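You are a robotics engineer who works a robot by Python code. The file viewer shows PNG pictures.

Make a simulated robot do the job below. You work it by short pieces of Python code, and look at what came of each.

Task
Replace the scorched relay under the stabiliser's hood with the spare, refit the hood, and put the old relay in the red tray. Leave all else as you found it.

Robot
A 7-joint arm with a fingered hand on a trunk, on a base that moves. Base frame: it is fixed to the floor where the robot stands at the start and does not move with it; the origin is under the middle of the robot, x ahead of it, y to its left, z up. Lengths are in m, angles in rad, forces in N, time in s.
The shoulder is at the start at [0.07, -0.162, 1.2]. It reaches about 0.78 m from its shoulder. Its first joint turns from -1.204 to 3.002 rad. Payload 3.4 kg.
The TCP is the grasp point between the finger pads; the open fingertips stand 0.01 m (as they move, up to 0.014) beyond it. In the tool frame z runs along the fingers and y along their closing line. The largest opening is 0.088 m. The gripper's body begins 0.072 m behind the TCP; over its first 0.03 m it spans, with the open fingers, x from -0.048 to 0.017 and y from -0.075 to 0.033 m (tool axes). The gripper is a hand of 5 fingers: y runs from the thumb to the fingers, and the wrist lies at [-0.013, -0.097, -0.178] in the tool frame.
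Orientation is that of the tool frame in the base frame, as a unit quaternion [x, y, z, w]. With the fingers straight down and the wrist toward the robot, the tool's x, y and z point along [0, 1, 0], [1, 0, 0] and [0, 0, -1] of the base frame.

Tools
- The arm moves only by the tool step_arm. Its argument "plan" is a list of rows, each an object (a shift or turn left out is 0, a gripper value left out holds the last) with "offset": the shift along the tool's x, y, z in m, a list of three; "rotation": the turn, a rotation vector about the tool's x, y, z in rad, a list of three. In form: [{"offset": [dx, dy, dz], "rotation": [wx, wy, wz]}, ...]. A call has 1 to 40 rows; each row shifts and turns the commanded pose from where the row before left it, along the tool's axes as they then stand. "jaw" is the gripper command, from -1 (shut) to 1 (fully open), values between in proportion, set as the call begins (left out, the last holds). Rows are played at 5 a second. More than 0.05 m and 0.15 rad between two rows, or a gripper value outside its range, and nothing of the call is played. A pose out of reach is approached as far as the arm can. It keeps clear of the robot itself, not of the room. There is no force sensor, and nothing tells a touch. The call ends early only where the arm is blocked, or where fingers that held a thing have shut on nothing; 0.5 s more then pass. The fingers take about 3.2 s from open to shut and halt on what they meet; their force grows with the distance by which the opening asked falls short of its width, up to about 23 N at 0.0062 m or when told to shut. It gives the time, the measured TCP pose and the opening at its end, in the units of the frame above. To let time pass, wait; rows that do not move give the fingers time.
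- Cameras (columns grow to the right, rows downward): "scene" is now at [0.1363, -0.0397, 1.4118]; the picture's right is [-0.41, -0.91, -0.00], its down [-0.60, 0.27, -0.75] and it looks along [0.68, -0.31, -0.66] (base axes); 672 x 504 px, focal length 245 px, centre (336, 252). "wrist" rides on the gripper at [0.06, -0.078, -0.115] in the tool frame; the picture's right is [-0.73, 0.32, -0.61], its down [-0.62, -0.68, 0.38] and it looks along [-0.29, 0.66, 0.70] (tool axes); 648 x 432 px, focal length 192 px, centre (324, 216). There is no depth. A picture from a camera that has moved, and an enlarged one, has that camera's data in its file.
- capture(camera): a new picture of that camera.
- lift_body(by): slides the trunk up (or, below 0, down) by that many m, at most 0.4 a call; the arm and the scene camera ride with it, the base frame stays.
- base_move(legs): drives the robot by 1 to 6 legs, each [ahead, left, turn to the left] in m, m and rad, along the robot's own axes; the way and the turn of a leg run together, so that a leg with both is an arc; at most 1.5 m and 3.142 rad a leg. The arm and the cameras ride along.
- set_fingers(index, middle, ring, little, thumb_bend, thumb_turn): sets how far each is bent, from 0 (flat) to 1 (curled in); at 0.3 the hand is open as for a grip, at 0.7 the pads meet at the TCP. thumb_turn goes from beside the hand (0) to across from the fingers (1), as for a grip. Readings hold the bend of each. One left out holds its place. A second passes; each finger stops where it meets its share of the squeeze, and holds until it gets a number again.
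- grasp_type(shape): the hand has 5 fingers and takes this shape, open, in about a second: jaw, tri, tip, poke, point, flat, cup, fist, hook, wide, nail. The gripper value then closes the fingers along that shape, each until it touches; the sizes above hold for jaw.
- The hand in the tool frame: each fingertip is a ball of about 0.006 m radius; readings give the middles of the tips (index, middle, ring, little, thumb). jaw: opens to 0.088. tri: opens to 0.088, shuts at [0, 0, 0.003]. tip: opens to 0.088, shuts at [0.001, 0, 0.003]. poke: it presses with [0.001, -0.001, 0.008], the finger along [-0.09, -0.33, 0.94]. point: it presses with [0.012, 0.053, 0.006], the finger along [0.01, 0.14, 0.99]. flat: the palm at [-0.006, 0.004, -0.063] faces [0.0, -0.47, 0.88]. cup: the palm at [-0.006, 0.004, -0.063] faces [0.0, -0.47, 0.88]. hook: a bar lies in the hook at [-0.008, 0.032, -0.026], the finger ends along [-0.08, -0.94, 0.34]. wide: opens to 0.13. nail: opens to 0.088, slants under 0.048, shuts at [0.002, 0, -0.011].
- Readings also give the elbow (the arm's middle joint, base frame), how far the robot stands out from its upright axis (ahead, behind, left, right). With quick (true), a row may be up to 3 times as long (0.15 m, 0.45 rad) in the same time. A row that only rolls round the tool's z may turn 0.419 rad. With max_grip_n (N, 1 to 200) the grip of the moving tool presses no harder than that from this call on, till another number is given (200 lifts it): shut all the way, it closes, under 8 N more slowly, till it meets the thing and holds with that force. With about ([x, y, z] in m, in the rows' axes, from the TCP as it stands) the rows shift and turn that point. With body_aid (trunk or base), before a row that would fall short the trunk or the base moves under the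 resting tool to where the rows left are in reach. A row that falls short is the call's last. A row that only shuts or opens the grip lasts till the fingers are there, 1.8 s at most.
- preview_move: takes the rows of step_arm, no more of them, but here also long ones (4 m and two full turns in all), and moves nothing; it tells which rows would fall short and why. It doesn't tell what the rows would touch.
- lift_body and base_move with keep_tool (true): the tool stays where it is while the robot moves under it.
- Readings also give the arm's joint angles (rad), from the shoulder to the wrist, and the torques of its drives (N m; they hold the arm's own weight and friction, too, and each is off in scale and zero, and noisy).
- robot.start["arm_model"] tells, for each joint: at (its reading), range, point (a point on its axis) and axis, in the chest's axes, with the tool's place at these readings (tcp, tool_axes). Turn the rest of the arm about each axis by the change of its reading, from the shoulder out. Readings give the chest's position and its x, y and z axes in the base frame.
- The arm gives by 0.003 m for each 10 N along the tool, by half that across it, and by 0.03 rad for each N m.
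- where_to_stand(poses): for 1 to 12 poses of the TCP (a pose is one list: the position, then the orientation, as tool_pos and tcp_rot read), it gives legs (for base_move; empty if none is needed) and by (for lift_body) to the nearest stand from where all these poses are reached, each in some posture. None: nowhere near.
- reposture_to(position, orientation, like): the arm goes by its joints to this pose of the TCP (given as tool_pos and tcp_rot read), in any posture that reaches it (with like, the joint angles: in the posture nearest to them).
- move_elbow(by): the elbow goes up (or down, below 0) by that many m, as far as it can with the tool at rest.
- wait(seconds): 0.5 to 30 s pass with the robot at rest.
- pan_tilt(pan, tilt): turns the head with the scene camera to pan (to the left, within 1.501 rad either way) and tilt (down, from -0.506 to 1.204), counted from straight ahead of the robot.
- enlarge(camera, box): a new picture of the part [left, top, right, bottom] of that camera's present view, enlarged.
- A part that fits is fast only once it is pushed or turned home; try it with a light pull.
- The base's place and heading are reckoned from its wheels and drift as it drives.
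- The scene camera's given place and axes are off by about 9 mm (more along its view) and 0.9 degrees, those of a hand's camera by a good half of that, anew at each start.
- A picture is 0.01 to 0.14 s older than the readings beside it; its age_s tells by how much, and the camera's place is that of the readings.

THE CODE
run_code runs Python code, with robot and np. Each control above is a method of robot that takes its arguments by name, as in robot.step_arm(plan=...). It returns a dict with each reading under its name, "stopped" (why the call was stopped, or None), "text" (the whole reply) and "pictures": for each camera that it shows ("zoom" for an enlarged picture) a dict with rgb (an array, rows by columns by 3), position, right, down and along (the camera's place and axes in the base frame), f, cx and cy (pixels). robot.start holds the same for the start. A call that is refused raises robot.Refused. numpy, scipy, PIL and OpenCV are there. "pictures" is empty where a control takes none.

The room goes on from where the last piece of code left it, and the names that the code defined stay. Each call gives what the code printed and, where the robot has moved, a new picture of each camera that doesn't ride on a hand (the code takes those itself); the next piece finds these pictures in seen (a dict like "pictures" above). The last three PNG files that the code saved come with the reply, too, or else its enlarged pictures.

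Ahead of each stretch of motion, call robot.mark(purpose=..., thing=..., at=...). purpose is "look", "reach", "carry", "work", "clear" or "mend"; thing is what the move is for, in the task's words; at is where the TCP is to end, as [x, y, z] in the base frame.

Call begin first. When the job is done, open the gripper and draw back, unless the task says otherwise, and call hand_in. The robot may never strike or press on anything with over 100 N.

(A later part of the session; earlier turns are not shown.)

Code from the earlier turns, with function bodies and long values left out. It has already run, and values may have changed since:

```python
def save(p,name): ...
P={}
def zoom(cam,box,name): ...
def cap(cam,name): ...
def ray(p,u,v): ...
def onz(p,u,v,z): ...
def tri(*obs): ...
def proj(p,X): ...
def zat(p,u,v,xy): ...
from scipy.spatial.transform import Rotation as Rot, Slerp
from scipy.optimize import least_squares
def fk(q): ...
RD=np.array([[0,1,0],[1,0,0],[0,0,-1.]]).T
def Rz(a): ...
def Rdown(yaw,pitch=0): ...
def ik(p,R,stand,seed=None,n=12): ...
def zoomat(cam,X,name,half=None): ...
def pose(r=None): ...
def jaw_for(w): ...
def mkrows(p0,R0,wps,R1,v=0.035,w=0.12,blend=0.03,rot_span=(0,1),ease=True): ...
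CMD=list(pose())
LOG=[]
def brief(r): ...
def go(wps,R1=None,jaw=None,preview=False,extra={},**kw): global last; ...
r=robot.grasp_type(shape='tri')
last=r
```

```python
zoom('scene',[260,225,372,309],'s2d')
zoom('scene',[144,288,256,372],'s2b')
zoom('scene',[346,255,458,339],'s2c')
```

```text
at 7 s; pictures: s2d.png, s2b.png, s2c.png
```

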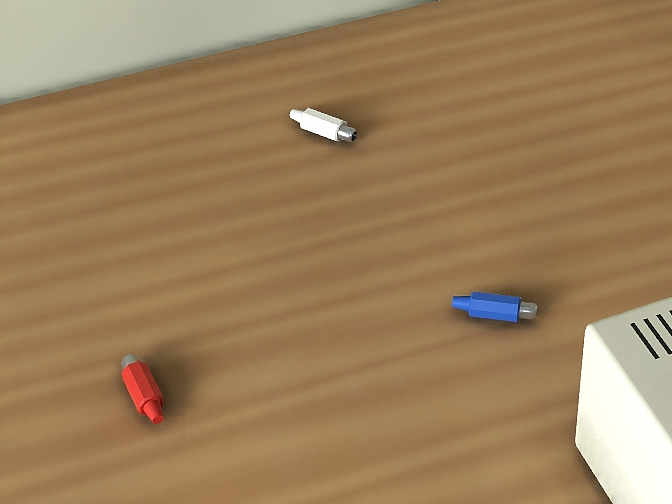

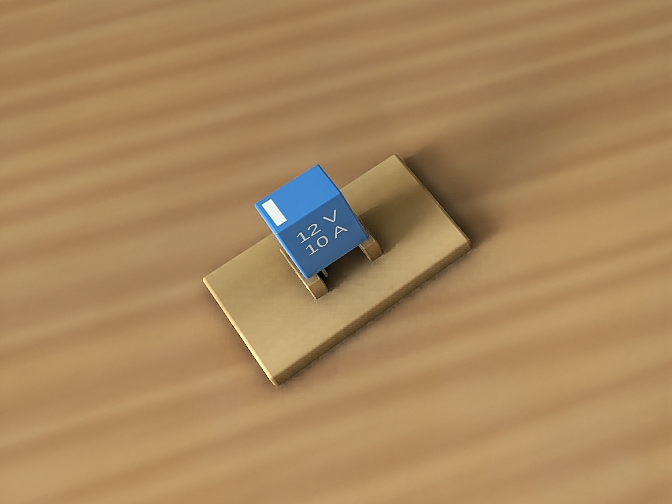

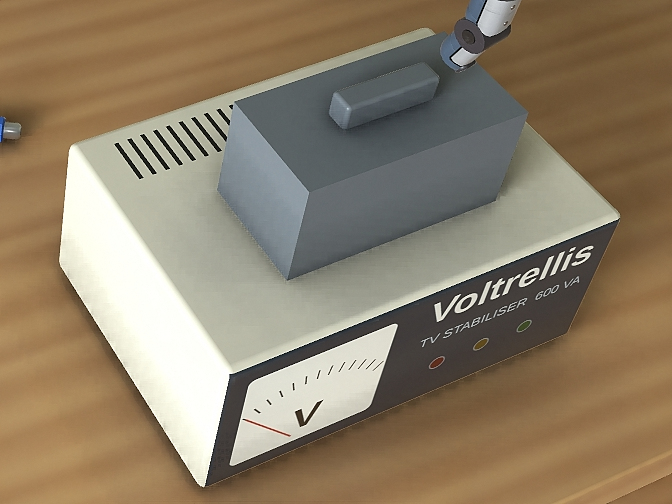

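```python
import re
OBS=[]
def ob(pic,sig=1.0,**pts):
    for k,v in pts.items(): OBS.append((pic,k,np.array(v,float),sig))
ob('s0a',hFLt=(231,196),hFRt=(445,134),hBRt=(393,71),hBLt=(187,126),hFLb=(234,285),hFRb=(438,220),ledr=(388,368),ledg=(475,339))
ob('s1a',hFLt=(279,258),hFRt=(497,180),hBRt=(415,97),hBLt=(203,168),hFLb=(257,346),hFRb=(464,265),hBLb=(186,258),ledr=(405,429),ledg=(492,392))
ob('s2c',hFLt=(309,192),hFRt=(527,114),hBLt=(233,102),hFLb=(287,280),hFRb=(494,199),hBLb=(216,192),ledr=(436,363),ledg=(524,326))
ob('w1b',hFLt=(353,191),hFRt=(465,268),hBLt=(358,82),hBRt=(463,162),hFLb=(269,177),hBLb=(279,79))
ob('w2b',hFLt=(134,302),hBLt=(340,49),hFLb=(55,374))
ob('w2c',hFRt=(384,353),hFRb=(222,357))
ob('w2d',1.5,red=(76,83),blue=(449,415),white=(555,216))
ob('s2d',1.5,red=(158,420),blue=(535,311),white=(354,136))
ob('s0b',1.5,red=(580,124));ob('w0a',1.5,red=(508,377))
ob('w0c',2,bFLt=(216,249),bFRt=(398,333),bBRt=(420,240),bBLt=(251,153),rFLt=(324,178),rFRt=(382,207),rBRt=(389,177),rBLt=(336,149))
ob('w1c',2,bFLt=(183,247),bFRt=(393,312),bBRt=(418,186),bBLt=(227,112),rFLt=(311,169),rFRt=(377,194),rBRt=(385,152),rBLt=(323,128),rFLb=(285,208),rFRb=(347,230))
ob('s2b',2,bFLt=(273,381),bFRt=(470,240),bBRt=(395,153),bBLt=(202,279),rFLt=(275,234),rFRt=(340,193),rBRt=(319,164),rBLt=(254,204),rFLb=(306,280),rFRb=(368,238))
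FIX={}
FIX['i2']=('w2',np.array(last['fingertips'][0]));FIX['m2']=('w2',np.array(last['fingertips'][1]))
TOOL={'w2':pose()}
ob('w2a',3,i2=(490,88),m2=(528,117));ob('s2a',3,i2=(318,139),m2=(347,129))
BOX={'h':np.array([0.629,-0.282,0,0.112,0.056,0.951,0.892]),'b':np.array([0.78,0.25,0.42,0.09,0.07,0.81,0.80]),'r':np.array([0.78,0.25,0.42,0.027,0.022,0.855,0.825])}
def boxpt(b,c):
    sx={'F':-1,'B':1}[c[0]];sy={'L':1,'R':-1}[c[1]]
    return np.r_[(Rz(b[2])@[sx*b[4]/2,sy*b[3]/2,0])[:2]+b[:2],b[5] if c[2]=='t' else b[6]]
def rest(pic): return re.match(r'[sw]\d+',pic).group(0)
def camM(p):
    M=np.array([p['right'],p['down'],p['along']]).T;u,_,v=np.linalg.svd(M);return u@v
SOL={'ms':np.zeros(6),'mw':np.zeros(6),'odo':np.zeros(3)}
def cor(pic,S=None):
    S=S or SOL;p=P[pic];k=rest(pic);M=camM(p);o=np.array(p['position'])
    m=S['m'+k[0]];o=o+M@m[:3];M=M@Rot.from_rotvec(m[3:]).as_matrix()
    n=S.get('n'+k,np.zeros(6));o=o+n[:3];M=Rot.from_rotvec(n[3:]).as_matrix()@M
    if k[1:]=='0':
        o=Rz(S['odo'][2])@o+[S['odo'][0],S['odo'][1],0];M=Rz(S['odo'][2])@M
    return dict(position=o,right=M[:,0],down=M[:,1],along=M[:,2],f=p['f'],cx=p['cx'],cy=p['cy'])
def isbox(n): return len(n)==4 and n[0] in BOX and n[1] in 'FB' and n[2] in 'LR'
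def BA(verbose=True):
    global SOL
    S=dict(SOL);prior={'ms':np.array([.005,.005,.008,.009,.009,.009]),'mw':np.array([.003,.003,.004,.005,.005,.005]),'odo':np.array([.006,.006,.008])}
    for pic,n,uv,sg in OBS:
        k='n'+rest(pic);S.setdefault(k,np.zeros(6));prior[k]=np.array([.0007]*3+[.002]*3)
        if isbox(n):S.setdefault('B'+n[0],BOX[n[0]].copy())
        elif n not in FIX and n not in S:
            oo=[(cor(a),*c) for a,b,c,_ in OBS if b==n];S[n]=tri(*oo)[0]
    keys=list(S);sz=np.cumsum([0]+[len(S[k]) for k in keys])
    un=lambda x:{k:x[sz[i]:sz[i+1]] for i,k in enumerate(keys)}
    pics=set(o[0] for o in OBS)
    def f(x):
        T=un(x);C={p:cor(p,T) for p in pics};res=[]
        for pic,n,uv,sg in OBS:
            if isbox(n):X=boxpt(T['B'+n[0]],n[1:])
            elif n in FIX:
                k,t=FIX[n];X=TOOL[k][0]+TOOL[k][1]@t;nn=T['n'+k];X=X+nn[:3]+np.cross(nn[3:],X-P[k]['position'])
            else:X=T[n]
            res.append((proj(C[pic],X)-uv)/sg)
        for k in prior:res.append(T[k]/prior[k])
        for k in BOX:
            if 'B'+k in T:res.append((T['B'+k]-BOX[k])/0.3)
        return np.concatenate(res)
    r=least_squares(f,np.concatenate([S[k] for k in keys]),x_scale=0.001,loss='soft_l1',f_scale=2,max_nfev=40)
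    SOL=un(r.x);sd=un(np.sqrt(np.diag(np.linalg.pinv(r.jac.T@r.jac))))
    if verbose:
        for k in keys:
            if not(k[0]=='n' and k[1] in 'sw'):print(k,SOL[k],'+-',sd[k])
        e=r.fun[:2*len(OBS)].reshape(-1,2);print('rms',np.sqrt((e**2).mean()))
        for o,x in zip(OBS,e):
            if np.linalg.norm(x)>2.5:print('  out',o[:2],x*o[3])
BA()
s=cor('s2c');print('case FL top',onz(s,230,373,SOL['Bh'][6]));print('bottom',zat(s,205,488,onz(s,230,373,SOL['Bh'][6])))
w=cor('w2b');c=onz(w,390,303,SOL['Bh'][5]);print('handle',c,zat(w,426,283,c));zh=zat(w,426,283,c)[2];print(onz(w,455,231,zh),onz(cor('w2c'),359,72,zh))
```

```text
ms [-0.0032  0.0005  0.0128  0.0106  0.0075  0.0004] +- [0.0022 0.002  0.0034 0.0032 0.0032 0.0027]
mw [ 0.0024 -0.0035  0.0022  0.0032  0.      0.0008] +- [0.0007 0.0007 0.0029 0.0023 0.0024 0.0027]
odo [ 0.0031  0.0016 -0.0017] +- [0.0016 0.0023 0.0028]
Bh [ 0.6375 -0.2863 -0.0089  0.1119  0.0558  0.9518  0.8945] +- [0.0019 0.0016 0.0034 0.0005 0.0003 0.0023 0.0023]
ledr [ 0.5785 -0.3015  0.8335] +- [0.0022 0.0021 0.0031]
ledg [ 0.5788 -0.3534  0.8318] +- [0.0023 0.0023 0.0032]
red [0.82   0.0072 0.8076] +- [0.0026 0.0018 0.0028]
blue [ 0.8081 -0.2049  0.8076] +- [0.003  0.0019 0.0035]
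white [ 0.9924 -0.1689  0.8073] +- [0.0043 0.0021 0.0038]
Bb [0.7929 0.2534 0.4125 0.0892 0.0709 0.8079 0.8   ] +- [0.004  0.0018 0.006  0.0009 0.0009 0.0047 0.3   ]
Br [0.793  0.2535 0.4011 0.0273 0.0216 0.8561 0.8214] +- [0.0039 0.0018 0.0149 0.0005 0.0007 0.0043 0.0046]
rms 0.5971167160015437
case FL top [ 0.5806 -0.1825  0.8945]
bottom [ 0.5803 -0.1827  0.807 ]
handle [ 0.6324 -0.2632  0.9518] [ 0.6324 -0.2632  0.9659]
[ 0.6428 -0.2628  0.9659] [ 0.6424 -0.3092  0.9659]
at 7 s; pictures: none, as the robot has not moved
```

```python
robot.mark(purpose='reach',thing="stabiliser's hood",at=[0.6375,-0.2863,0.9635])
go([[0.6375,-0.2863,0.99],[0.6375,-0.2863,0.9635]],Rdown(-0.009),v=0.015)
cap('scene','s3');cap('wrist','w3');TOOL['w3']=pose()
zoom('scene',[358,235,470,319],'s3a')
zoom('wrist',[170,130,386,274],'w3a')
zoom('wrist',[170,240,386,384],'w3b')
```

```text
stopped None pos [ 0.6359 -0.2864  0.9663] cmd [ 0.6375 -0.2863  0.9635] rot vs down [ 0.0057  0.     -0.0028] w 0.0367
 q [1.943, 1.48, -2.166, 1.831, -1.902, 0.752, -2.63] tq [7.83, -5.67, 6.42, 0.32, -0.27, -0.28, 0.04] elbow [0.2908, -0.3547, 1.2034] chest [0.1676, 0.1091, 1.1991]
 tips [[0.0068, 0.0229, 0.0027], [-0.0076, 0.0241, 0.0026], [-0.0213, -0.007, -0.0462], [-0.0308, -0.006, -0.0516], [-0.0005, -0.0248, 0.0021]] bend [0.54, 0.54, 0.95, 0.96, 0.52, 1.0]
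at 8 s; pictures: scene, s3a.png, w3a.png, w3b.png
```

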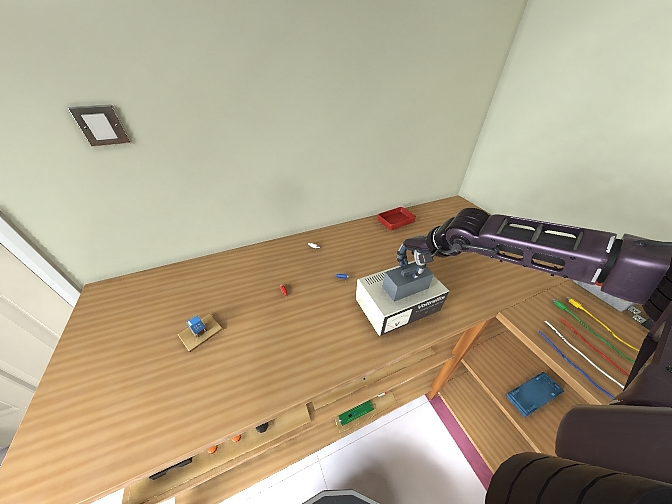

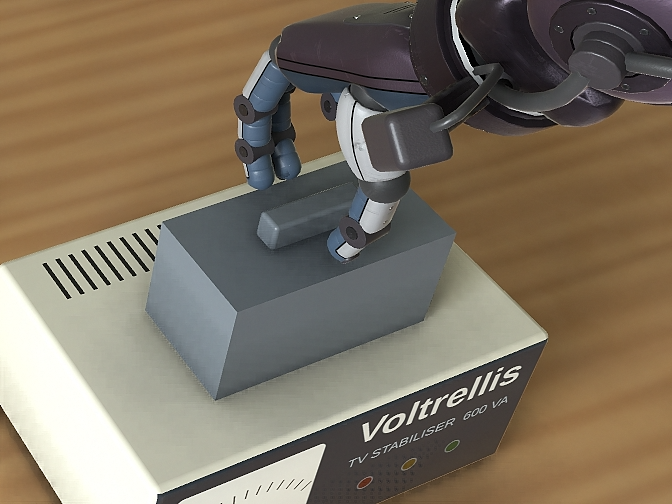

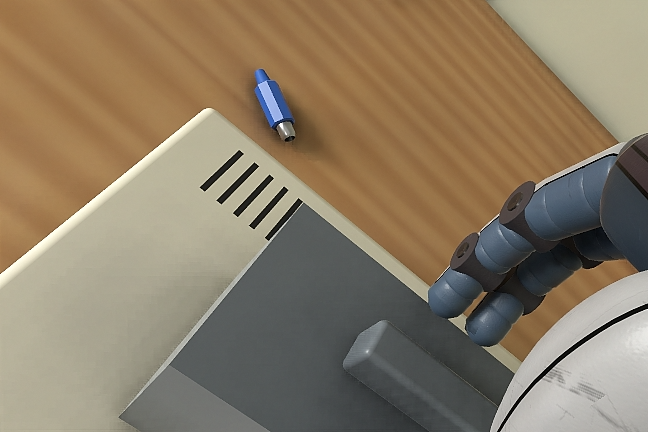

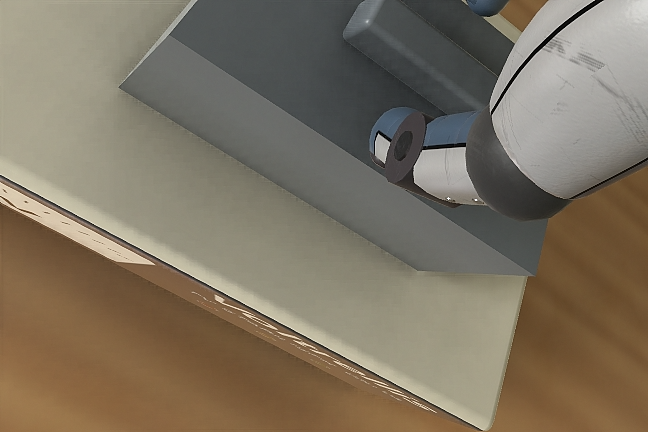

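```python
ob('w3a',hBLt=(303,202),hFLt=(169,365),hFLb=(119,417));ob('w3a',1.5,blue=(290,139))
ob('w3b',hFRt=(537,276),hFRb=(419,270))
ob('s3a',hFLt=(237,312),hFRt=(455,234),hBLt=(161,222),hFLb=(215,400),hFRb=(422,319),ledr=(364,483),ledg=(452,446))
FIX['i3']=('w3',np.array(last['fingertips'][0]));FIX['m3']=('w3',np.array(last['fingertips'][1]))
ob('s3a',3,i3=(261,176),m3=(288,167))
BA()
print(SOL['nw3'],SOL['nw2'])
def fkw(r):
    p,R,_=fk(np.array(r['joint angles']));A=np.array(r['chest axes']).T
    return A@p+r['chest position'],Rot.from_matrix(A@R@RD.T).as_rotvec()
for c,R,r in LOG:print(c,r['tool_pos'],fkw(r))
```

```text
ms [-0.0036  0.0006  0.0099  0.0107  0.0081  0.    ] +- [0.0021 0.0019 0.0033 0.003  0.003  0.0025]
mw [ 0.0023 -0.003  -0.0008  0.0035 -0.0003  0.0004] +- [0.0006 0.0007 0.0029 0.002  0.0022 0.0025]
odo [ 0.0033  0.0014 -0.0015] +- [0.0015 0.0023 0.0028]
Bh [ 0.6353 -0.2852 -0.008   0.1119  0.0558  0.9539  0.8968] +- [0.0019 0.0015 0.003  0.0005 0.0003 0.0022 0.0022]
ledr [ 0.5761 -0.3003  0.836 ] +- [0.0021 0.002  0.003 ]
ledg [ 0.5763 -0.3519  0.8346] +- [0.0022 0.0022 0.0031]
red [0.8174 0.0082 0.8099] +- [0.0025 0.0017 0.0027]
blue [ 0.8064 -0.2041  0.8089] +- [0.0027 0.0017 0.0032]
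white [ 0.9894 -0.1676  0.8099] +- [0.0041 0.002  0.0037]
Bb [0.7903 0.2542 0.4131 0.0892 0.0708 0.81   0.8   ] +- [0.004  0.0017 0.0059 0.0009 0.0009 0.0046 0.3   ]
Br [0.7904 0.2543 0.4018 0.0273 0.0216 0.8582 0.8235] +- [0.0038 0.0017 0.0148 0.0005 0.0007 0.0042 0.0045]
rms 0.6842354225540835
  out ('s3a', 'i3') [8.371  3.9453]
[-0.0002 -0.0004 -0.0001  0.0003  0.0004  0.0001] [ 0.0002  0.0003  0.0002 -0.0011 -0.0011  0.0015]
[ 0.625 -0.279  1.02 ] [0.6255, -0.278, 1.0208] (array([ 0.6245, -0.2779,  1.0213]), array([ 0.0006, -0.0008,  0.0047]))
[ 0.6375 -0.2863  0.9635] [0.6359, -0.2864, 0.9663] (array([ 0.6386, -0.2833,  0.9658]), array([ 0.0039, -0.0014, -0.0025]))
at 8 s; pictures: none, as the robot has not moved
```

```python
robot.mark(purpose='reach',thing="stabiliser's hood",at=[0.6368,-0.2863,0.962])
go([[0.6368,-0.2863,0.962]],jaw=-1,extra=dict(max_grip_n=15))
print(last['text'])
```

```text
stopped None pos [ 0.638  -0.2841  0.9655] cmd [ 0.6368 -0.2863  0.962 ] rot vs down [ 0.0028  0.     -0.0028] w 0.0254
 q [1.937, 1.48, -2.168, 1.831, -1.908, 0.747, -2.625] tq [7.63, -5.69, 6.32, 0.58, -0.21, -0.28, 0.17] elbow [0.2908, -0.3547, 1.2034] chest [0.1676, 0.1091, 1.1991]
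 tips [[0.0065, 0.0172, 0.0034], [-0.0062, 0.0184, 0.0034], [-0.0213, -0.007, -0.0462], [-0.0308, -0.006, -0.0516], [0.0003, -0.0173, 0.0018]] bend [0.6, 0.6, 0.95, 0.96, 0.59, 1.0]
time: 9.0
tool_pos: [0.638, -0.2841, 0.9655]
tcp_rot: [0.708, 0.706, 0.001, -0.001]
width: 0.0254
shape: tri
bend: [0.6, 0.6, 0.95, 0.96, 0.59, 1.0]
fingertips: [[0.0065, 0.0172, 0.0034], [-0.0062, 0.0184, 0.0034], [-0.0213, -0.007, -0.0462], [-0.0308, -0.006, -0.0516], [0.0003, -0.0173, 0.0018]]
joint angles: [1.937, 1.48, -2.168, 1.831, -1.908, 0.747, -2.625]
joint torques: [7.63, -5.69, 6.32, 0.58, -0.21, -0.28, 0.17]
elbow: [0.2908, -0.3547, 1.2034]
joints allow a turn about the tool's z of: [1.571, -0.175]
trunk travel left (down, up): [-0.686, 0.254]
robot x, y, heading: [0.1686, 0.115, 0.002]
stands out: [0.519, 0.261, 0.261, 0.53]
chest position: [0.1676, 0.1091, 1.1991]
chest axes: [[1.0, 0.0042, -0.0002], [-0.0042, 1.0, 0.0025], [0.0003, -0.0025, 1.0]]
head pan, tilt: [-0.422, 0.721]
at 9 s; pictures: scene
```

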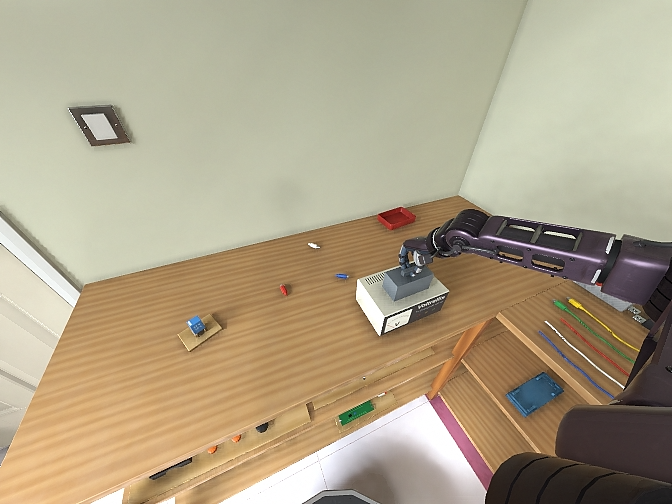

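```python
def hold(n=1,**kw):
    global last
    r=robot.step_arm(plan=[{}]*n,**kw);last=r;brief(r);return r
hold(1,jaw=-1,max_grip_n=15)
cap('scene','s4');cap('wrist','w4');TOOL['w4']=pose()
zoom('scene',[358,235,470,319],'s4a')
zoom('wrist',[170,130,386,274],'w4a')
zoom('wrist',[170,240,386,384],'w4b')
```

```text
stopped None pos [ 0.6381 -0.2843  0.9634] cmd [ 0.6368 -0.2863  0.962 ] rot vs down [ 0.0028  0.     -0.0028] w 0.0078
 q [1.937, 1.482, -2.169, 1.833, -1.909, 0.745, -2.623] tq [8.19, -5.66, 6.79, 0.1, -0.16, -0.33, 0.02] elbow [0.2908, -0.3547, 1.2034] chest [0.1677, 0.1092, 1.1991]
 tips [[0.0077, 0.0087, 0.0028], [-0.0082, 0.0082, 0.0028], [-0.0213, -0.006, -0.0488], [-0.0297, -0.0061, -0.0543], [0.0, -0.0109, 0.002]] bend [0.67, 0.68, 0.97, 0.98, 0.66, 1.0]
at 10 s; pictures: scene, s4a.png, w4a.png, w4b.png
```

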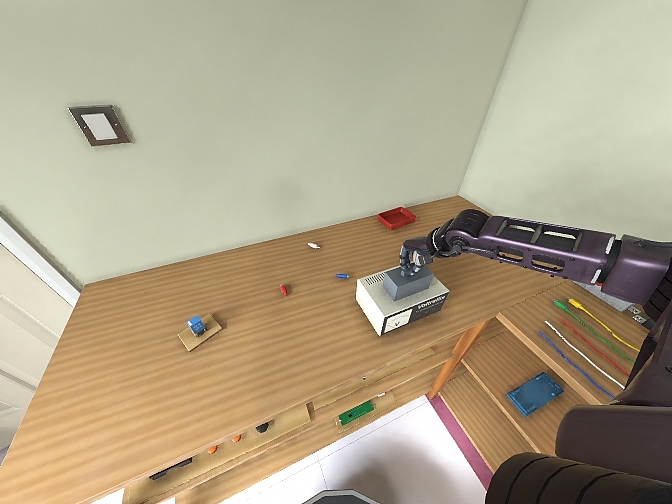

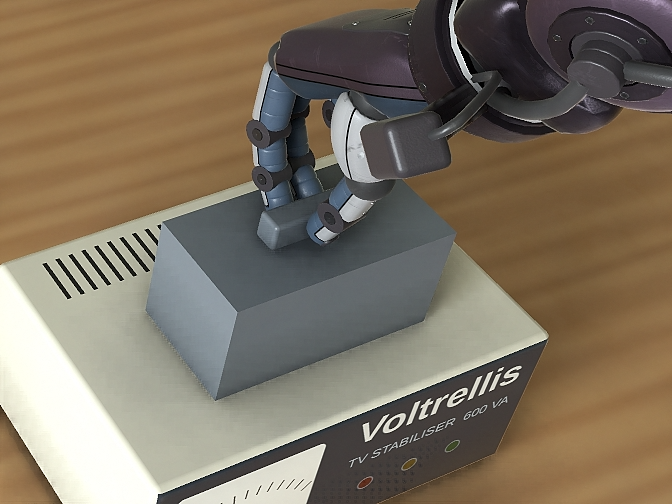

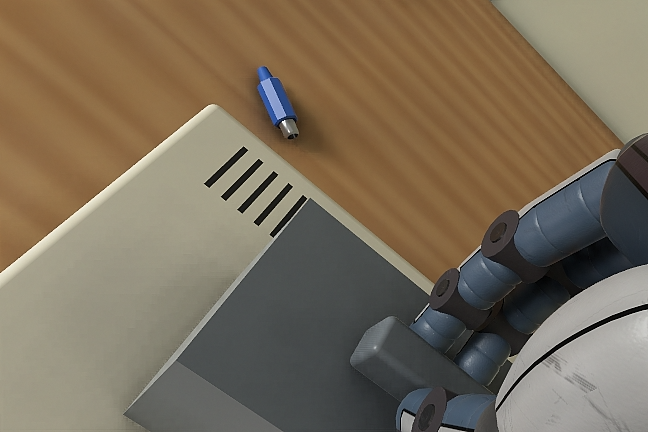

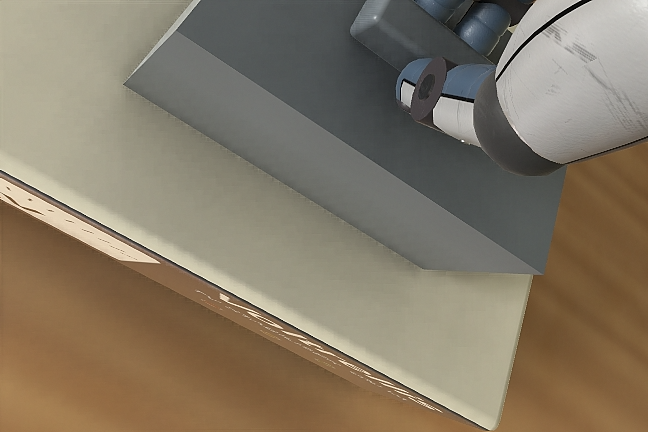

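```python
HOOD_CMD=(CMD[0].copy(),CMD[1].copy());HOOD_R=dict(last)
robot.mark(purpose='carry',thing="hood",at=[0.62,0.02,0.87])
go([[0.6368,-0.2863,1.035]],v=0.014)
cap('scene','s5');cap('wrist','w5');TOOL['w5']=pose()
zoom('scene',[358,235,470,319],'s5a')
zoom('wrist',[170,130,386,274],'w5a')
zoom('wrist',[170,240,386,384],'w5b')
```

```text
stopped None pos [ 0.6369 -0.2857  1.0367] cmd [ 0.6368 -0.2863  1.035 ] rot vs down [ 0.0057  0.     -0.0028] w 0.0074
 q [2.047, 1.51, -2.021, 1.85, -1.78, 0.984, -2.726] tq [8.75, -8.18, 7.31, 0.17, -0.2, -0.34, -0.02] elbow [0.286, -0.355, 1.2101] chest [0.1676, 0.1091, 1.1991]
 tips [[0.0086, 0.0078, 0.0027], [-0.0082, 0.0082, 0.0028], [-0.0218, -0.0044, -0.0552], [-0.0308, -0.0039, -0.0601], [0.0, -0.0109, 0.002]] bend [0.68, 0.68, 1.0, 1.0, 0.66, 1.0]
at 12 s; pictures: scene, s5a.png, w5a.png, w5b.png
```

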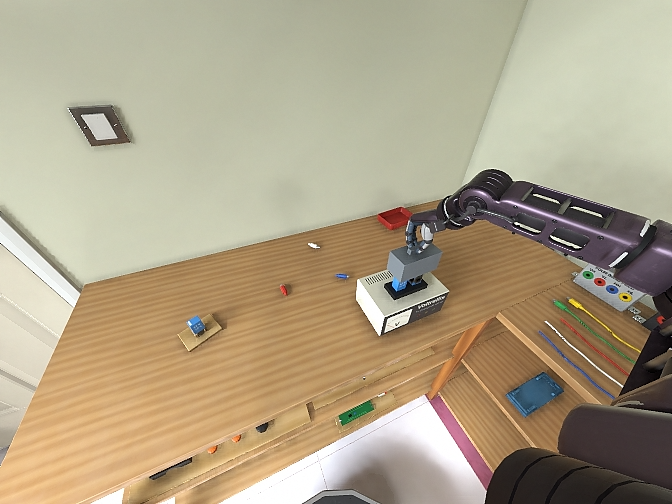

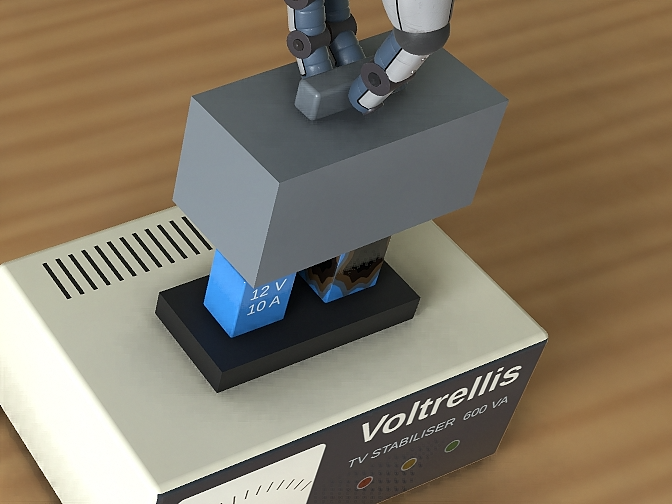

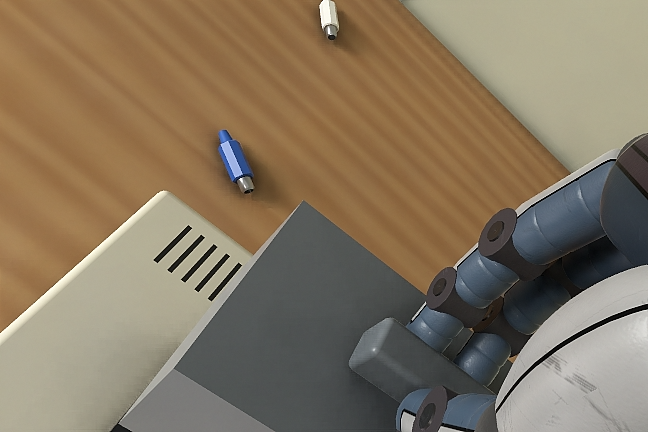

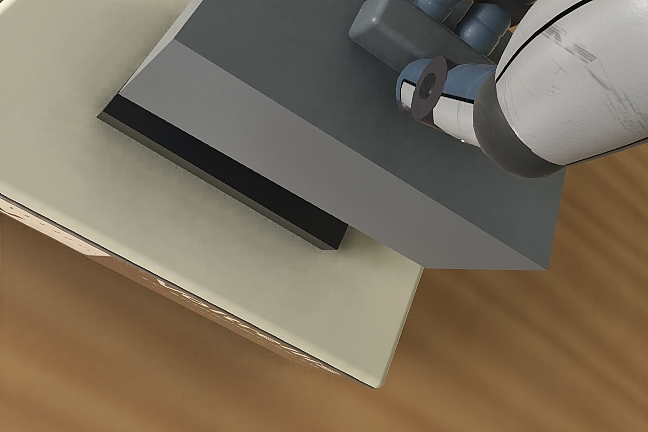

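```python
go([[0.628,-0.10,1.03],[0.622,0.02,0.96],[0.622,0.02,0.873]],v=0.035,blend=0.06)
cap('scene','s6');cap('wrist','w6');TOOL['w6']=pose()
zoomat('scene',[0.622,0.02,0.83],'s6a')
zoom('scene',[350,245,462,329],'s6b')
zoom('wrist',[150,170,420,350],'w6a')
```

```text
stopped None pos [0.6217 0.0203 0.8755] cmd [0.622 0.02  0.873] rot vs down [ 0.0042 -0.0014 -0.0028] w 0.007
 q [1.527, 0.677, -2.096, 2.142, -2.62, 1.22, -1.302] tq [13.92, 0.19, 5.77, 1.05, -0.51, 0.15, 0.04] elbow [0.4918, -0.2234, 1.1687] chest [0.1673, 0.1088, 1.1981]
 tips [[0.007, 0.0088, 0.0044], [-0.0079, 0.0075, 0.0029], [-0.0213, -0.004, -0.0553], [-0.0308, -0.0039, -0.0601], [0.0013, -0.0117, 0.0022]] bend [0.67, 0.69, 1.0, 1.0, 0.65, 1.0]
at 17 s; pictures: scene, s6a.png, s6b.png, w6a.png
```

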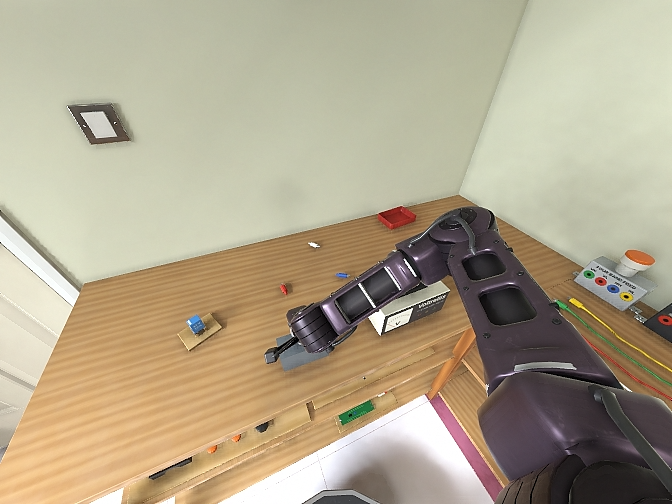

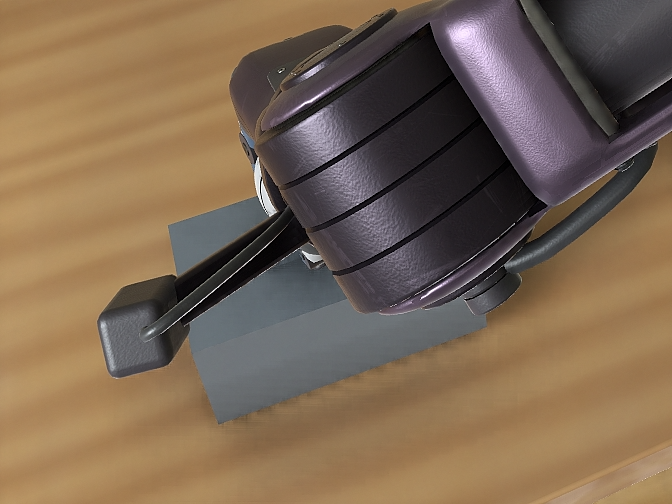

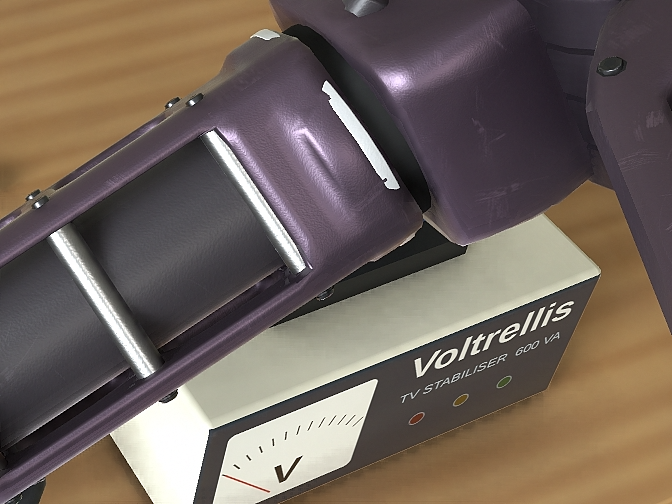

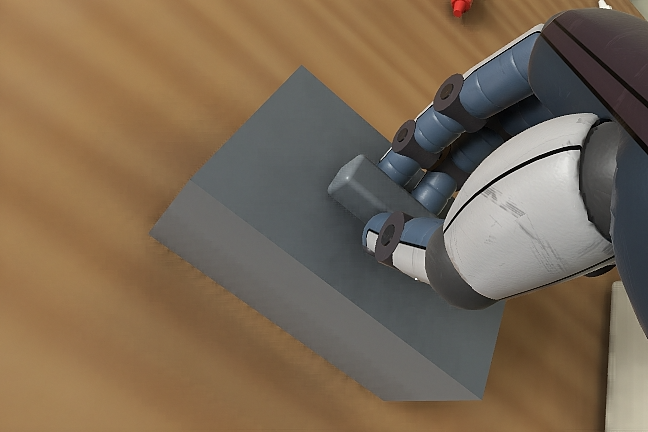

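```python
def local(dim,c): return np.array([{'F':-1,'B':1}[c[0]]*dim[1]/2,{'L':1,'R':-1}[c[1]]*dim[0]/2,0 if c[2]=='t' else -dim[2]])
def pnp(obs,dim,x0,show=True):
    def f(x):
        R=Rot.from_rotvec(x[3:]).as_matrix()
        return np.concatenate([proj(cor(pic),x[:3]+R@(local(dim,c) if isinstance(c,str) else np.array(c)))-uv for pic,c,uv in obs])
    r=least_squares(f,np.r_[x0,0,0,0][:6],x_scale=0.001)
    if show:print('top centre',r.x[:3],'rot',r.x[3:],'rms',np.sqrt((r.fun**2).mean()).round(2),'sd',np.sqrt(np.diag(np.linalg.inv(r.jac.T@r.jac))))
    return r.x
HD=(0.112,0.056,0.0572)
def inhand(x,k): 
    p,R=TOOL[k];return R.T@(x[:3]-p),Rot.from_matrix(RD@R.T@Rot.from_rotvec(x[3:]).as_matrix()).as_rotvec()
x=pnp([('w4a','BLt',(310,198)),('w4a','FLt',(176,361)),('w4a','FLb',(124,414)),('w4b','FRt',(544,275)),('w4b','FRb',(424,269))],HD,[0.63,-0.28,0.95]);print(inhand(x,'w4'))
x=pnp([('w5a','BLt',(303,201)),('w5a','FLt',(173,369)),('w5a','FLb',(118,424)),('w5b','FRt',(549,270)),('w5b','FRb',(421,268))],HD,[0.63,-0.28,1.02]);print(inhand(x,'w5'))
x=pnp([('w6a','BLt',(302,65)),('w6a','FLt',(189,181)),('w6a','FLb',(148,234)),('w6a','FRt',(482,400)),('w6a','FRb',(385,401))],HD,[0.62,0.02,0.86]);print(inhand(x,'w6'))
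print([x[:3]+Rot.from_rotvec(x[3:]).as_matrix()@local(HD,c) for c in ('FLb','FRb','BLb','BRb')])
```

```text
top centre [ 0.6372 -0.2853  0.9541] rot [-0.0024 -0.0049 -0.0085] rms 0.2 sd [0.0002 0.0002 0.0004 0.004  0.0042 0.0026]
(array([-0.001 , -0.0009,  0.0093]), array([-0.0052, -0.0049, -0.0056]))
top centre [ 0.6363 -0.2855  1.0275] rot [0.0111 0.0176 0.0219] rms 1.33 sd [0.0002 0.0001 0.0004 0.0039 0.0041 0.0025]
(array([ 0.0001, -0.0006,  0.0092]), array([0.0054, 0.0177, 0.0247]))
top centre [0.6197 0.0196 0.8649] rot [-0.0348  0.0321 -0.077 ] rms 0.33 sd [0.0002 0.0002 0.0004 0.0053 0.0052 0.0033]
(array([-0.0007, -0.002 ,  0.0106]), array([-0.0392,  0.0333, -0.0742]))
[array([0.5942, 0.0757, 0.8066]), array([ 0.5856, -0.0359,  0.8106]), array([0.65  , 0.0713, 0.8049]), array([ 0.6414, -0.0403,  0.8089])]
at 17 s; pictures: none, as the robot has not moved
```

```python
go([[0.622,0.02,0.8685]],v=0.004)
cap('wrist','w7');TOOL['w7']=pose()
zoom('wrist',[150,170,420,350],'w7a')
zoomat('scene',[0.622,0.02,0.83],'s7a')
```

```text
stopped None pos [0.6227 0.0186 0.8696] cmd [0.622  0.02   0.8685] rot vs down [ 0.0042 -0.0014 -0.0028] w 0.0073
 q [1.517, 0.674, -2.098, 2.131, -2.632, 1.215, -1.3] tq [13.14, -0.15, 5.45, 1.38, -0.45, 0.04, 0.08] elbow [0.496, -0.2197, 1.1679] chest [0.1672, 0.1088, 1.1981]
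 tips [[0.0059, 0.0088, 0.0029], [-0.0079, 0.0075, 0.0029], [-0.0213, -0.004, -0.0553], [-0.0308, -0.0039, -0.0601], [0.0002, -0.0113, 0.0021]] bend [0.67, 0.69, 1.0, 1.0, 0.65, 1.0]
at 17 s; pictures: scene, w7.png, w7a.png, s7a.png
```

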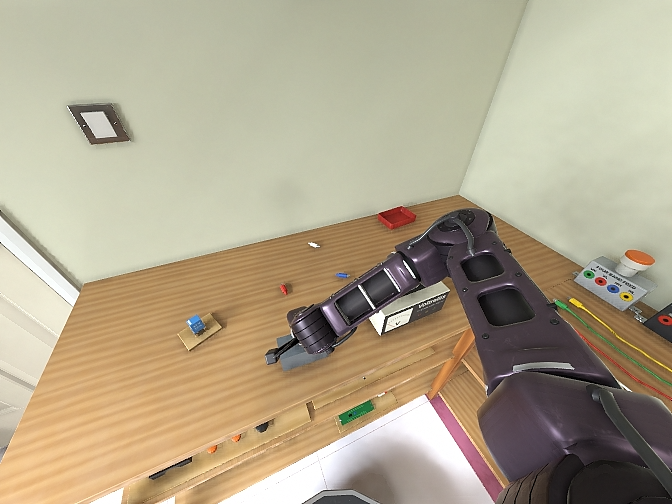

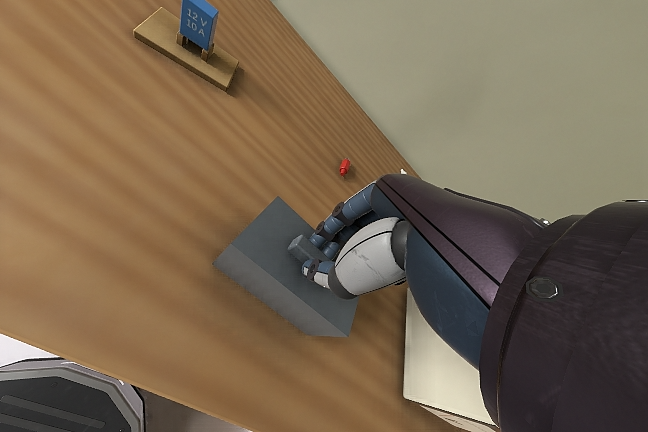

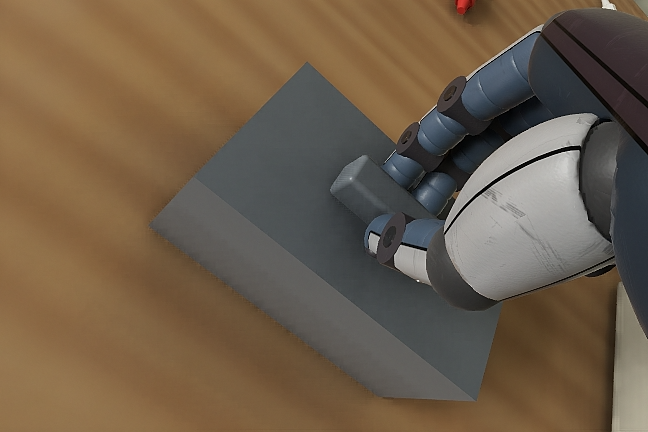

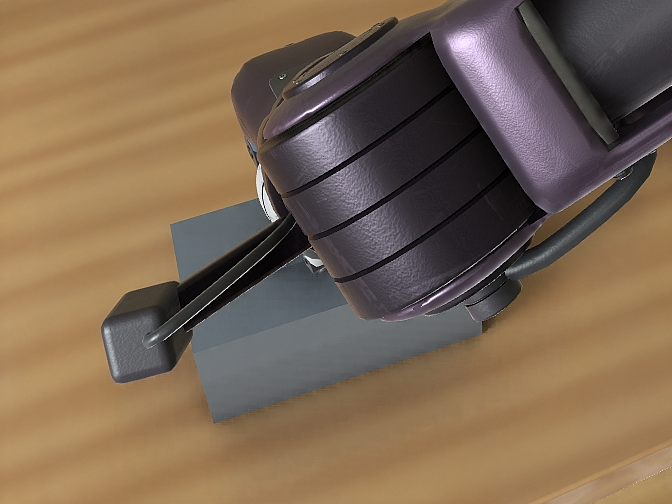

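```python
x=pnp([('w7a','BLt',(307,62)),('w7a','FLt',(195,176)),('w7a','FLb',(149,226)),('w7a','FRt',(477,401)),('w7a','FRb',(380,398))],HD,[0.62,0.02,0.86]);print(inhand(x,'w7'))
print([x[:3]+Rot.from_rotvec(x[3:]).as_matrix()@local(HD,c) for c in ('FLb','FRb','BLb','BRb')])
zoom('wrist',[140,0,248,72],'w7b')
zoom('wrist',[120,0,264,96],'w7c')
zoom('scene',[560,235,672,319],'s7e')
```

```text
top centre [0.6208 0.0196 0.8595] rot [-0.0069  0.0217 -0.0908] rms 0.42 sd [0.0002 0.0002 0.0004 0.0052 0.0052 0.0034]
(array([ 0.001 , -0.0019,  0.0101]), array([-0.0113,  0.023 , -0.0881]))
[array([0.5968, 0.0776, 0.8025]), array([ 0.5866, -0.0339,  0.8034]), array([0.6525, 0.0725, 0.8013]), array([ 0.6424, -0.039 ,  0.8022])]
at 17 s; pictures: w7b.png, w7c.png, s7e.png
```

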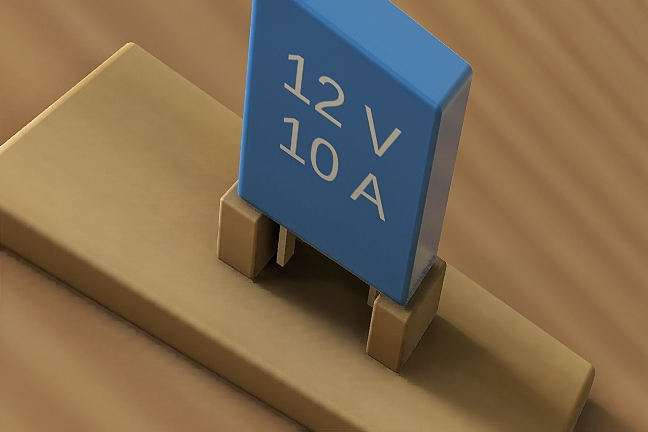

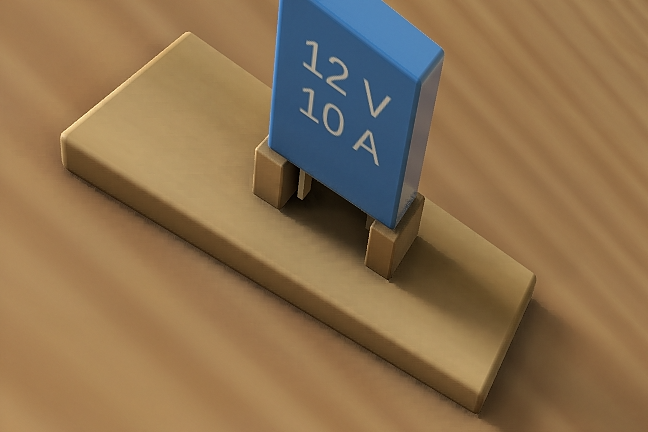

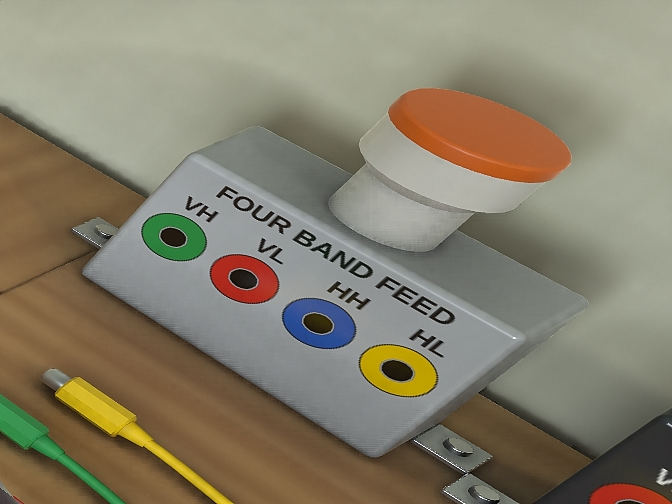

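```python
s=cor('s5a');c=onz(s,217,392,0.8965);zt=zat(s,221,372,c)[2];print('plinth',c,zt,[onz(s,*q,zt) for q in [(221,372),(420,297),(159,293)]])
print('old',onz(s,324,303,zt),onz(s,376,285,zt),'good',onz(s,231,339,zt),onz(s,285,319,zt),onz(s,204,304,zt))
PARK_CMD=(CMD[0].copy(),CMD[1].copy())
robot.mark(purpose='clear',thing="hood",at=[0.622,0.02,0.92])
hold(1,jaw=jaw_for(0.044))
cap('wrist','w8');TOOL['w8']=pose()
zoom('wrist',[150,170,420,350],'w8a')
if last['width']>0.025:
    robot.mark(purpose='reach',thing="scorched relay",at=[0.636,-0.311,0.93])
    go([[0.622,0.02,0.95],[0.63,-0.13,1.0],[0.636,-0.311,0.985]],v=0.04,blend=0.06)
    cap('scene','s9');cap('wrist','w9');TOOL['w9']=pose()
    zoom('scene',[350,235,462,319],'s9a')
    zoom('wrist',[200,215,344,311],'w9a')
```

```text
plinth [ 0.6114 -0.2325  0.8965] 0.9098811169651477 [array([ 0.6117, -0.2322,  0.9099]), array([ 0.6106, -0.3383,  0.9099]), array([ 0.6606, -0.2327,  0.9099])]
old [ 0.6254 -0.2968  0.9099] [ 0.6245 -0.325   0.9099] good [ 0.6251 -0.2467  0.9099] [ 0.6248 -0.2752  0.9099] [ 0.6469 -0.2475  0.9099]
stopped None pos [0.6225 0.0187 0.8694] cmd [0.622  0.02   0.8685] rot vs down [ 0.0028  0.     -0.0057] w 0.0435
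 q [1.517, 0.674, -2.098, 2.131, -2.63, 1.215, -1.3] tq [13.47, 0.05, 5.33, 1.23, -0.42, 0.04, 0.08] elbow [0.496, -0.2197, 1.1679] chest [0.1673, 0.1088, 1.1981]
 tips [[0.007, 0.0277, 0.004], [-0.0066, 0.0273, 0.0032], [-0.0214, -0.0053, -0.047], [-0.0313, -0.0059, -0.0529], [0.0001, -0.0288, 0.0031]] bend [0.5, 0.5, 0.95, 0.97, 0.5, 1.0]
stopped None pos [ 0.6355 -0.3117  0.9855] cmd [ 0.636 -0.311  0.985] rot vs down [ 0.0042 -0.0014 -0.0057] w 0.0435
 q [2.0, 1.524, -2.14, 1.773, -1.791, 0.808, -2.791] tq [7.94, -7.62, 6.73, 0.22, -0.25, -0.28, 0.16] elbow [0.2803, -0.3567, 1.2033] chest [0.1667, 0.108, 1.1989]
 tips [[0.007, 0.0277, 0.004], [-0.0066, 0.0273, 0.0032], [-0.0214, -0.0053, -0.047], [-0.0309, -0.0069, -0.0514], [0.0001, -0.0288, 0.0031]] bend [0.5, 0.5, 0.95, 0.97, 0.5, 1.0]
at 22 s; pictures: scene, w9.png, s9a.png, w9a.png
```

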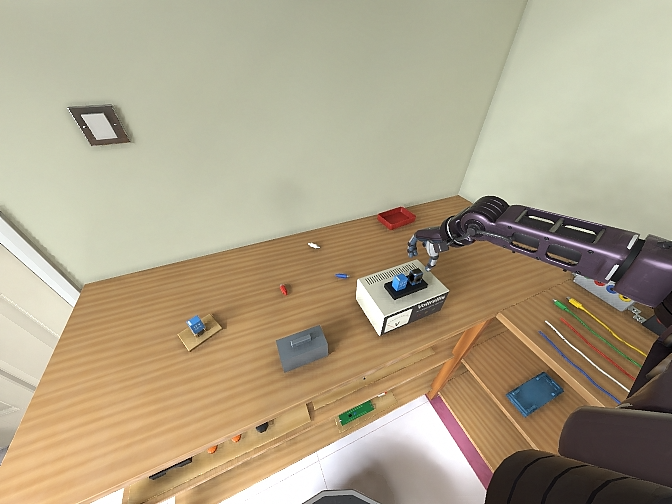

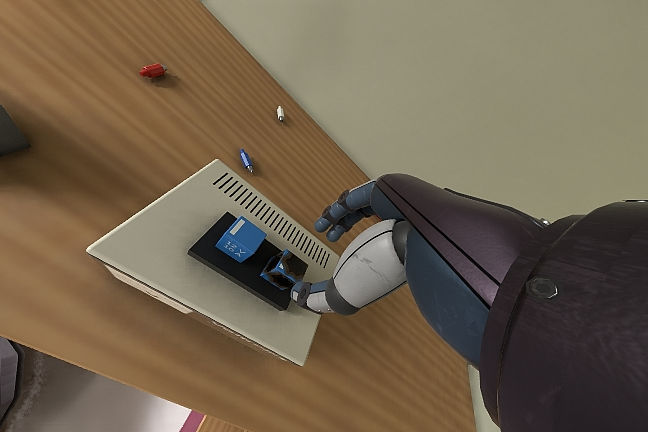

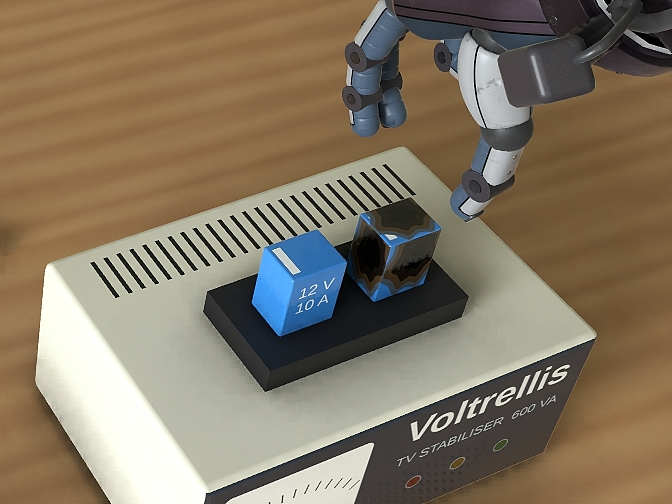

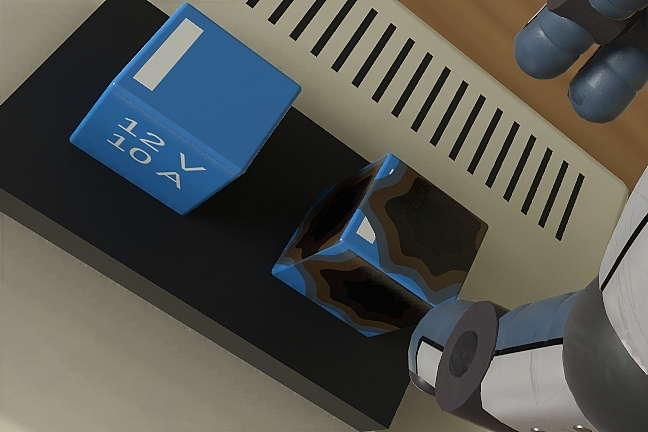

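```python
zoom('wrist',[180,200,288,272],'w9b')
zoom('wrist',[230,243,338,315],'w9c')
zoom('wrist',[195,140,303,212],'w9d')
```

```text
at 22 s; pictures: w9b.png, w9c.png, w9d.png
```

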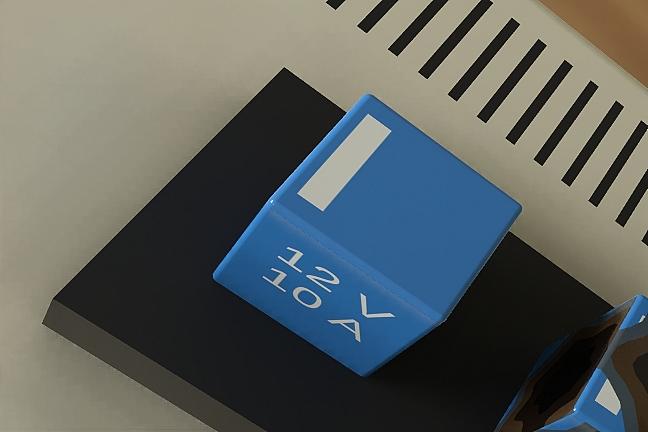

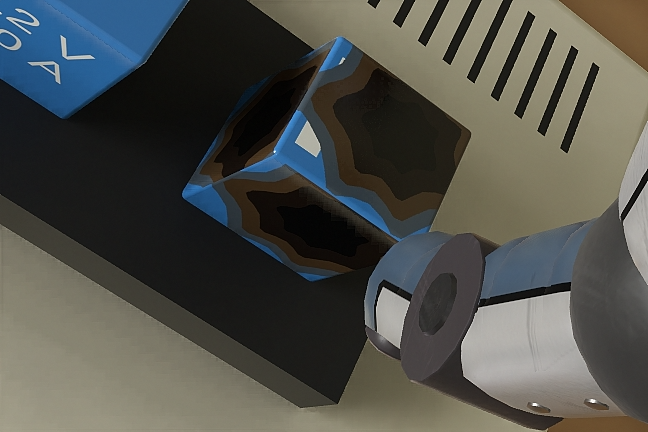

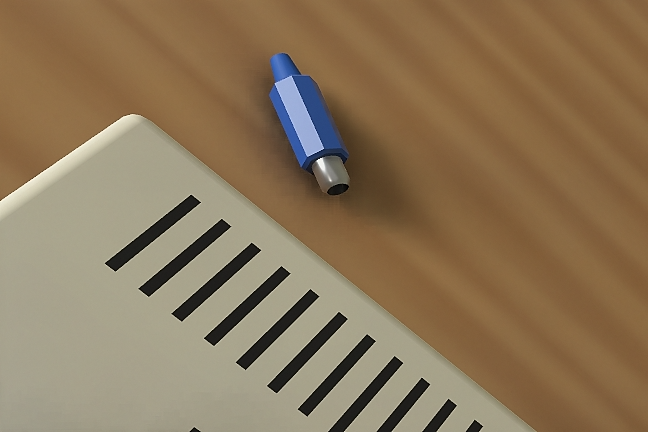

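```python
BOX['p']=np.array([0.636,-0.2855,-0.008,0.106,0.05,0.909,0.8965])
BOX['g']=np.array([0.636,-0.2605,-0.008,0.028,0.022,0.944,0.909])
BOX['o']=np.array([0.636,-0.3105,-0.008,0.028,0.022,0.944,0.909])
ob('w9b',pBLt=(284,67),pFLt=(53,298),pFLb=(42,324));ob('w9c',pFRt=(338,405),pFRb=(302,408))
ob('s9a',pFLt=(270,371),pFLb=(266,391),pFRt=(468,296),pBLt=(207,292),pFRb=(462,316))
ob('s5a',pFLt=(221,372),pFLb=(217,392),pFRt=(420,297),pBLt=(159,293))
ob('w5b',pFLb=(96,117),pFLt=(103,110),pFRt=(339,250))
ob('w9b',2,gBLt=(366,91),gBRt=(525,208),gFRt=(443,323),gFLt=(270,202),gFLb=(211,278),gFRb=(365,379))
ob('w9c',2,oBLt=(340,34),oBRt=(474,132),oFLt=(274,153),oFLb=(180,196),oFRb=(311,283))
ob('s9a',1.5,gFLb=(279,338),gFRb=(333,317),gBLb=(251,303),gBLt=(264,246),gBRt=(319,229),gFRt=(348,261),oFLb=(373,302),oFRb=(424,283),oFRt=(442,227),oBRt=(411,197),oBLt=(358,214))
ob('w9d',1.5,blue=(338,189));ob('w9d',v1=(105,264),v2=(192,194));ob('w9c',v3=(567,153),v4=(600,68))
ob('w3a',v1=(200,188),v2=(239,150));ob('w4a',v1=(204,184),v2=(244,146));ob('w5a',v1=(153,260),v2=(188,225),blue=(249,190),white=(332,37))
ob('w4a',hBLt=(310,198),hFLt=(176,361),hFLb=(124,414),blue=(293,136));ob('w4b',hFRt=(544,275),hFRb=(424,269))
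ob('s9a',v1=(115,299),v2=(90,263),v3=(416,194),v4=(387,164))
ob('s2c',v1=(139,179),v2=(114,144));ob('s0a',v1=(122,205),v2=(107,177));ob('w2a',v1=(238,25))
ob('w7c',2,bFLt=(60,136),bBLt=(190,30),bBRt=(538,276),bFRt=(477,393));ob('w7b',3,rFRt=(438,112),rBRt=(473,66),rFLb=(236,195),rFRb=(403,308))
BA()
```

```text
ms [-0.0038  0.0012  0.0098  0.0124  0.0078 -0.0009] +- [0.0018 0.0017 0.0032 0.0026 0.0025 0.0021]
mw [ 0.0024 -0.003  -0.0009  0.0038 -0.0008 -0.0007] +- [0.0006 0.0007 0.0029 0.0018 0.002  0.0021]
odo [ 0.0037  0.002  -0.0023] +- [0.0014 0.0022 0.0026]
Bh [ 0.6361 -0.2851 -0.0068  0.112   0.0559  0.954   0.897 ] +- [0.0018 0.0014 0.0026 0.0004 0.0002 0.0021 0.0021]
ledr [ 0.5771 -0.3005  0.836 ] +- [0.0021 0.0019 0.0029]
ledg [ 0.5774 -0.3522  0.8345] +- [0.0022 0.0021 0.003 ]
red [0.818  0.0084 0.8101] +- [0.0023 0.0015 0.0025]
blue [ 0.8073 -0.2039  0.8091] +- [0.0024 0.0015 0.0027]
white [ 0.9905 -0.1673  0.8099] +- [0.0035 0.0017 0.0032]
Bb [0.7907 0.2546 0.4094 0.0888 0.0706 0.8099 0.8   ] +- [0.0026 0.0016 0.0045 0.0006 0.0007 0.0027 0.3   ]
Br [0.7919 0.2551 0.4051 0.0275 0.0218 0.8567 0.8214] +- [0.0025 0.0016 0.0122 0.0003 0.0006 0.0025 0.0026]
Bp [ 0.636  -0.2851 -0.0071  0.1058  0.0495  0.9112  0.8976] +- [0.0019 0.0014 0.0029 0.0005 0.0003 0.0022 0.0022]
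Bg [ 0.636  -0.26   -0.0074  0.0277  0.0213  0.9476  0.9117] +- [0.0019 0.0014 0.0073 0.0003 0.0003 0.0022 0.0023]
Bo [ 0.6358 -0.3099 -0.0049  0.0277  0.0215  0.9474  0.9116] +- [0.0019 0.0015 0.0097 0.0004 0.0004 0.0024 0.0025]
v1 [ 0.6849 -0.2002  0.8965] +- [0.0019 0.0014 0.0022]
v2 [ 0.7089 -0.2004  0.897 ] +- [0.0019 0.0014 0.0022]
v3 [ 0.6826 -0.3695  0.8985] +- [0.0026 0.0023 0.0036]
v4 [ 0.7054 -0.3692  0.8997] +- [0.0028 0.0024 0.0036]
rms 0.6010117599229134
  out ('w2c', 'hFRb') [ 2.4843 -0.4567]
  out ('s3a', 'i3') [8.3389 3.8628]
at 22 s; pictures: none, as the robot has not moved
```

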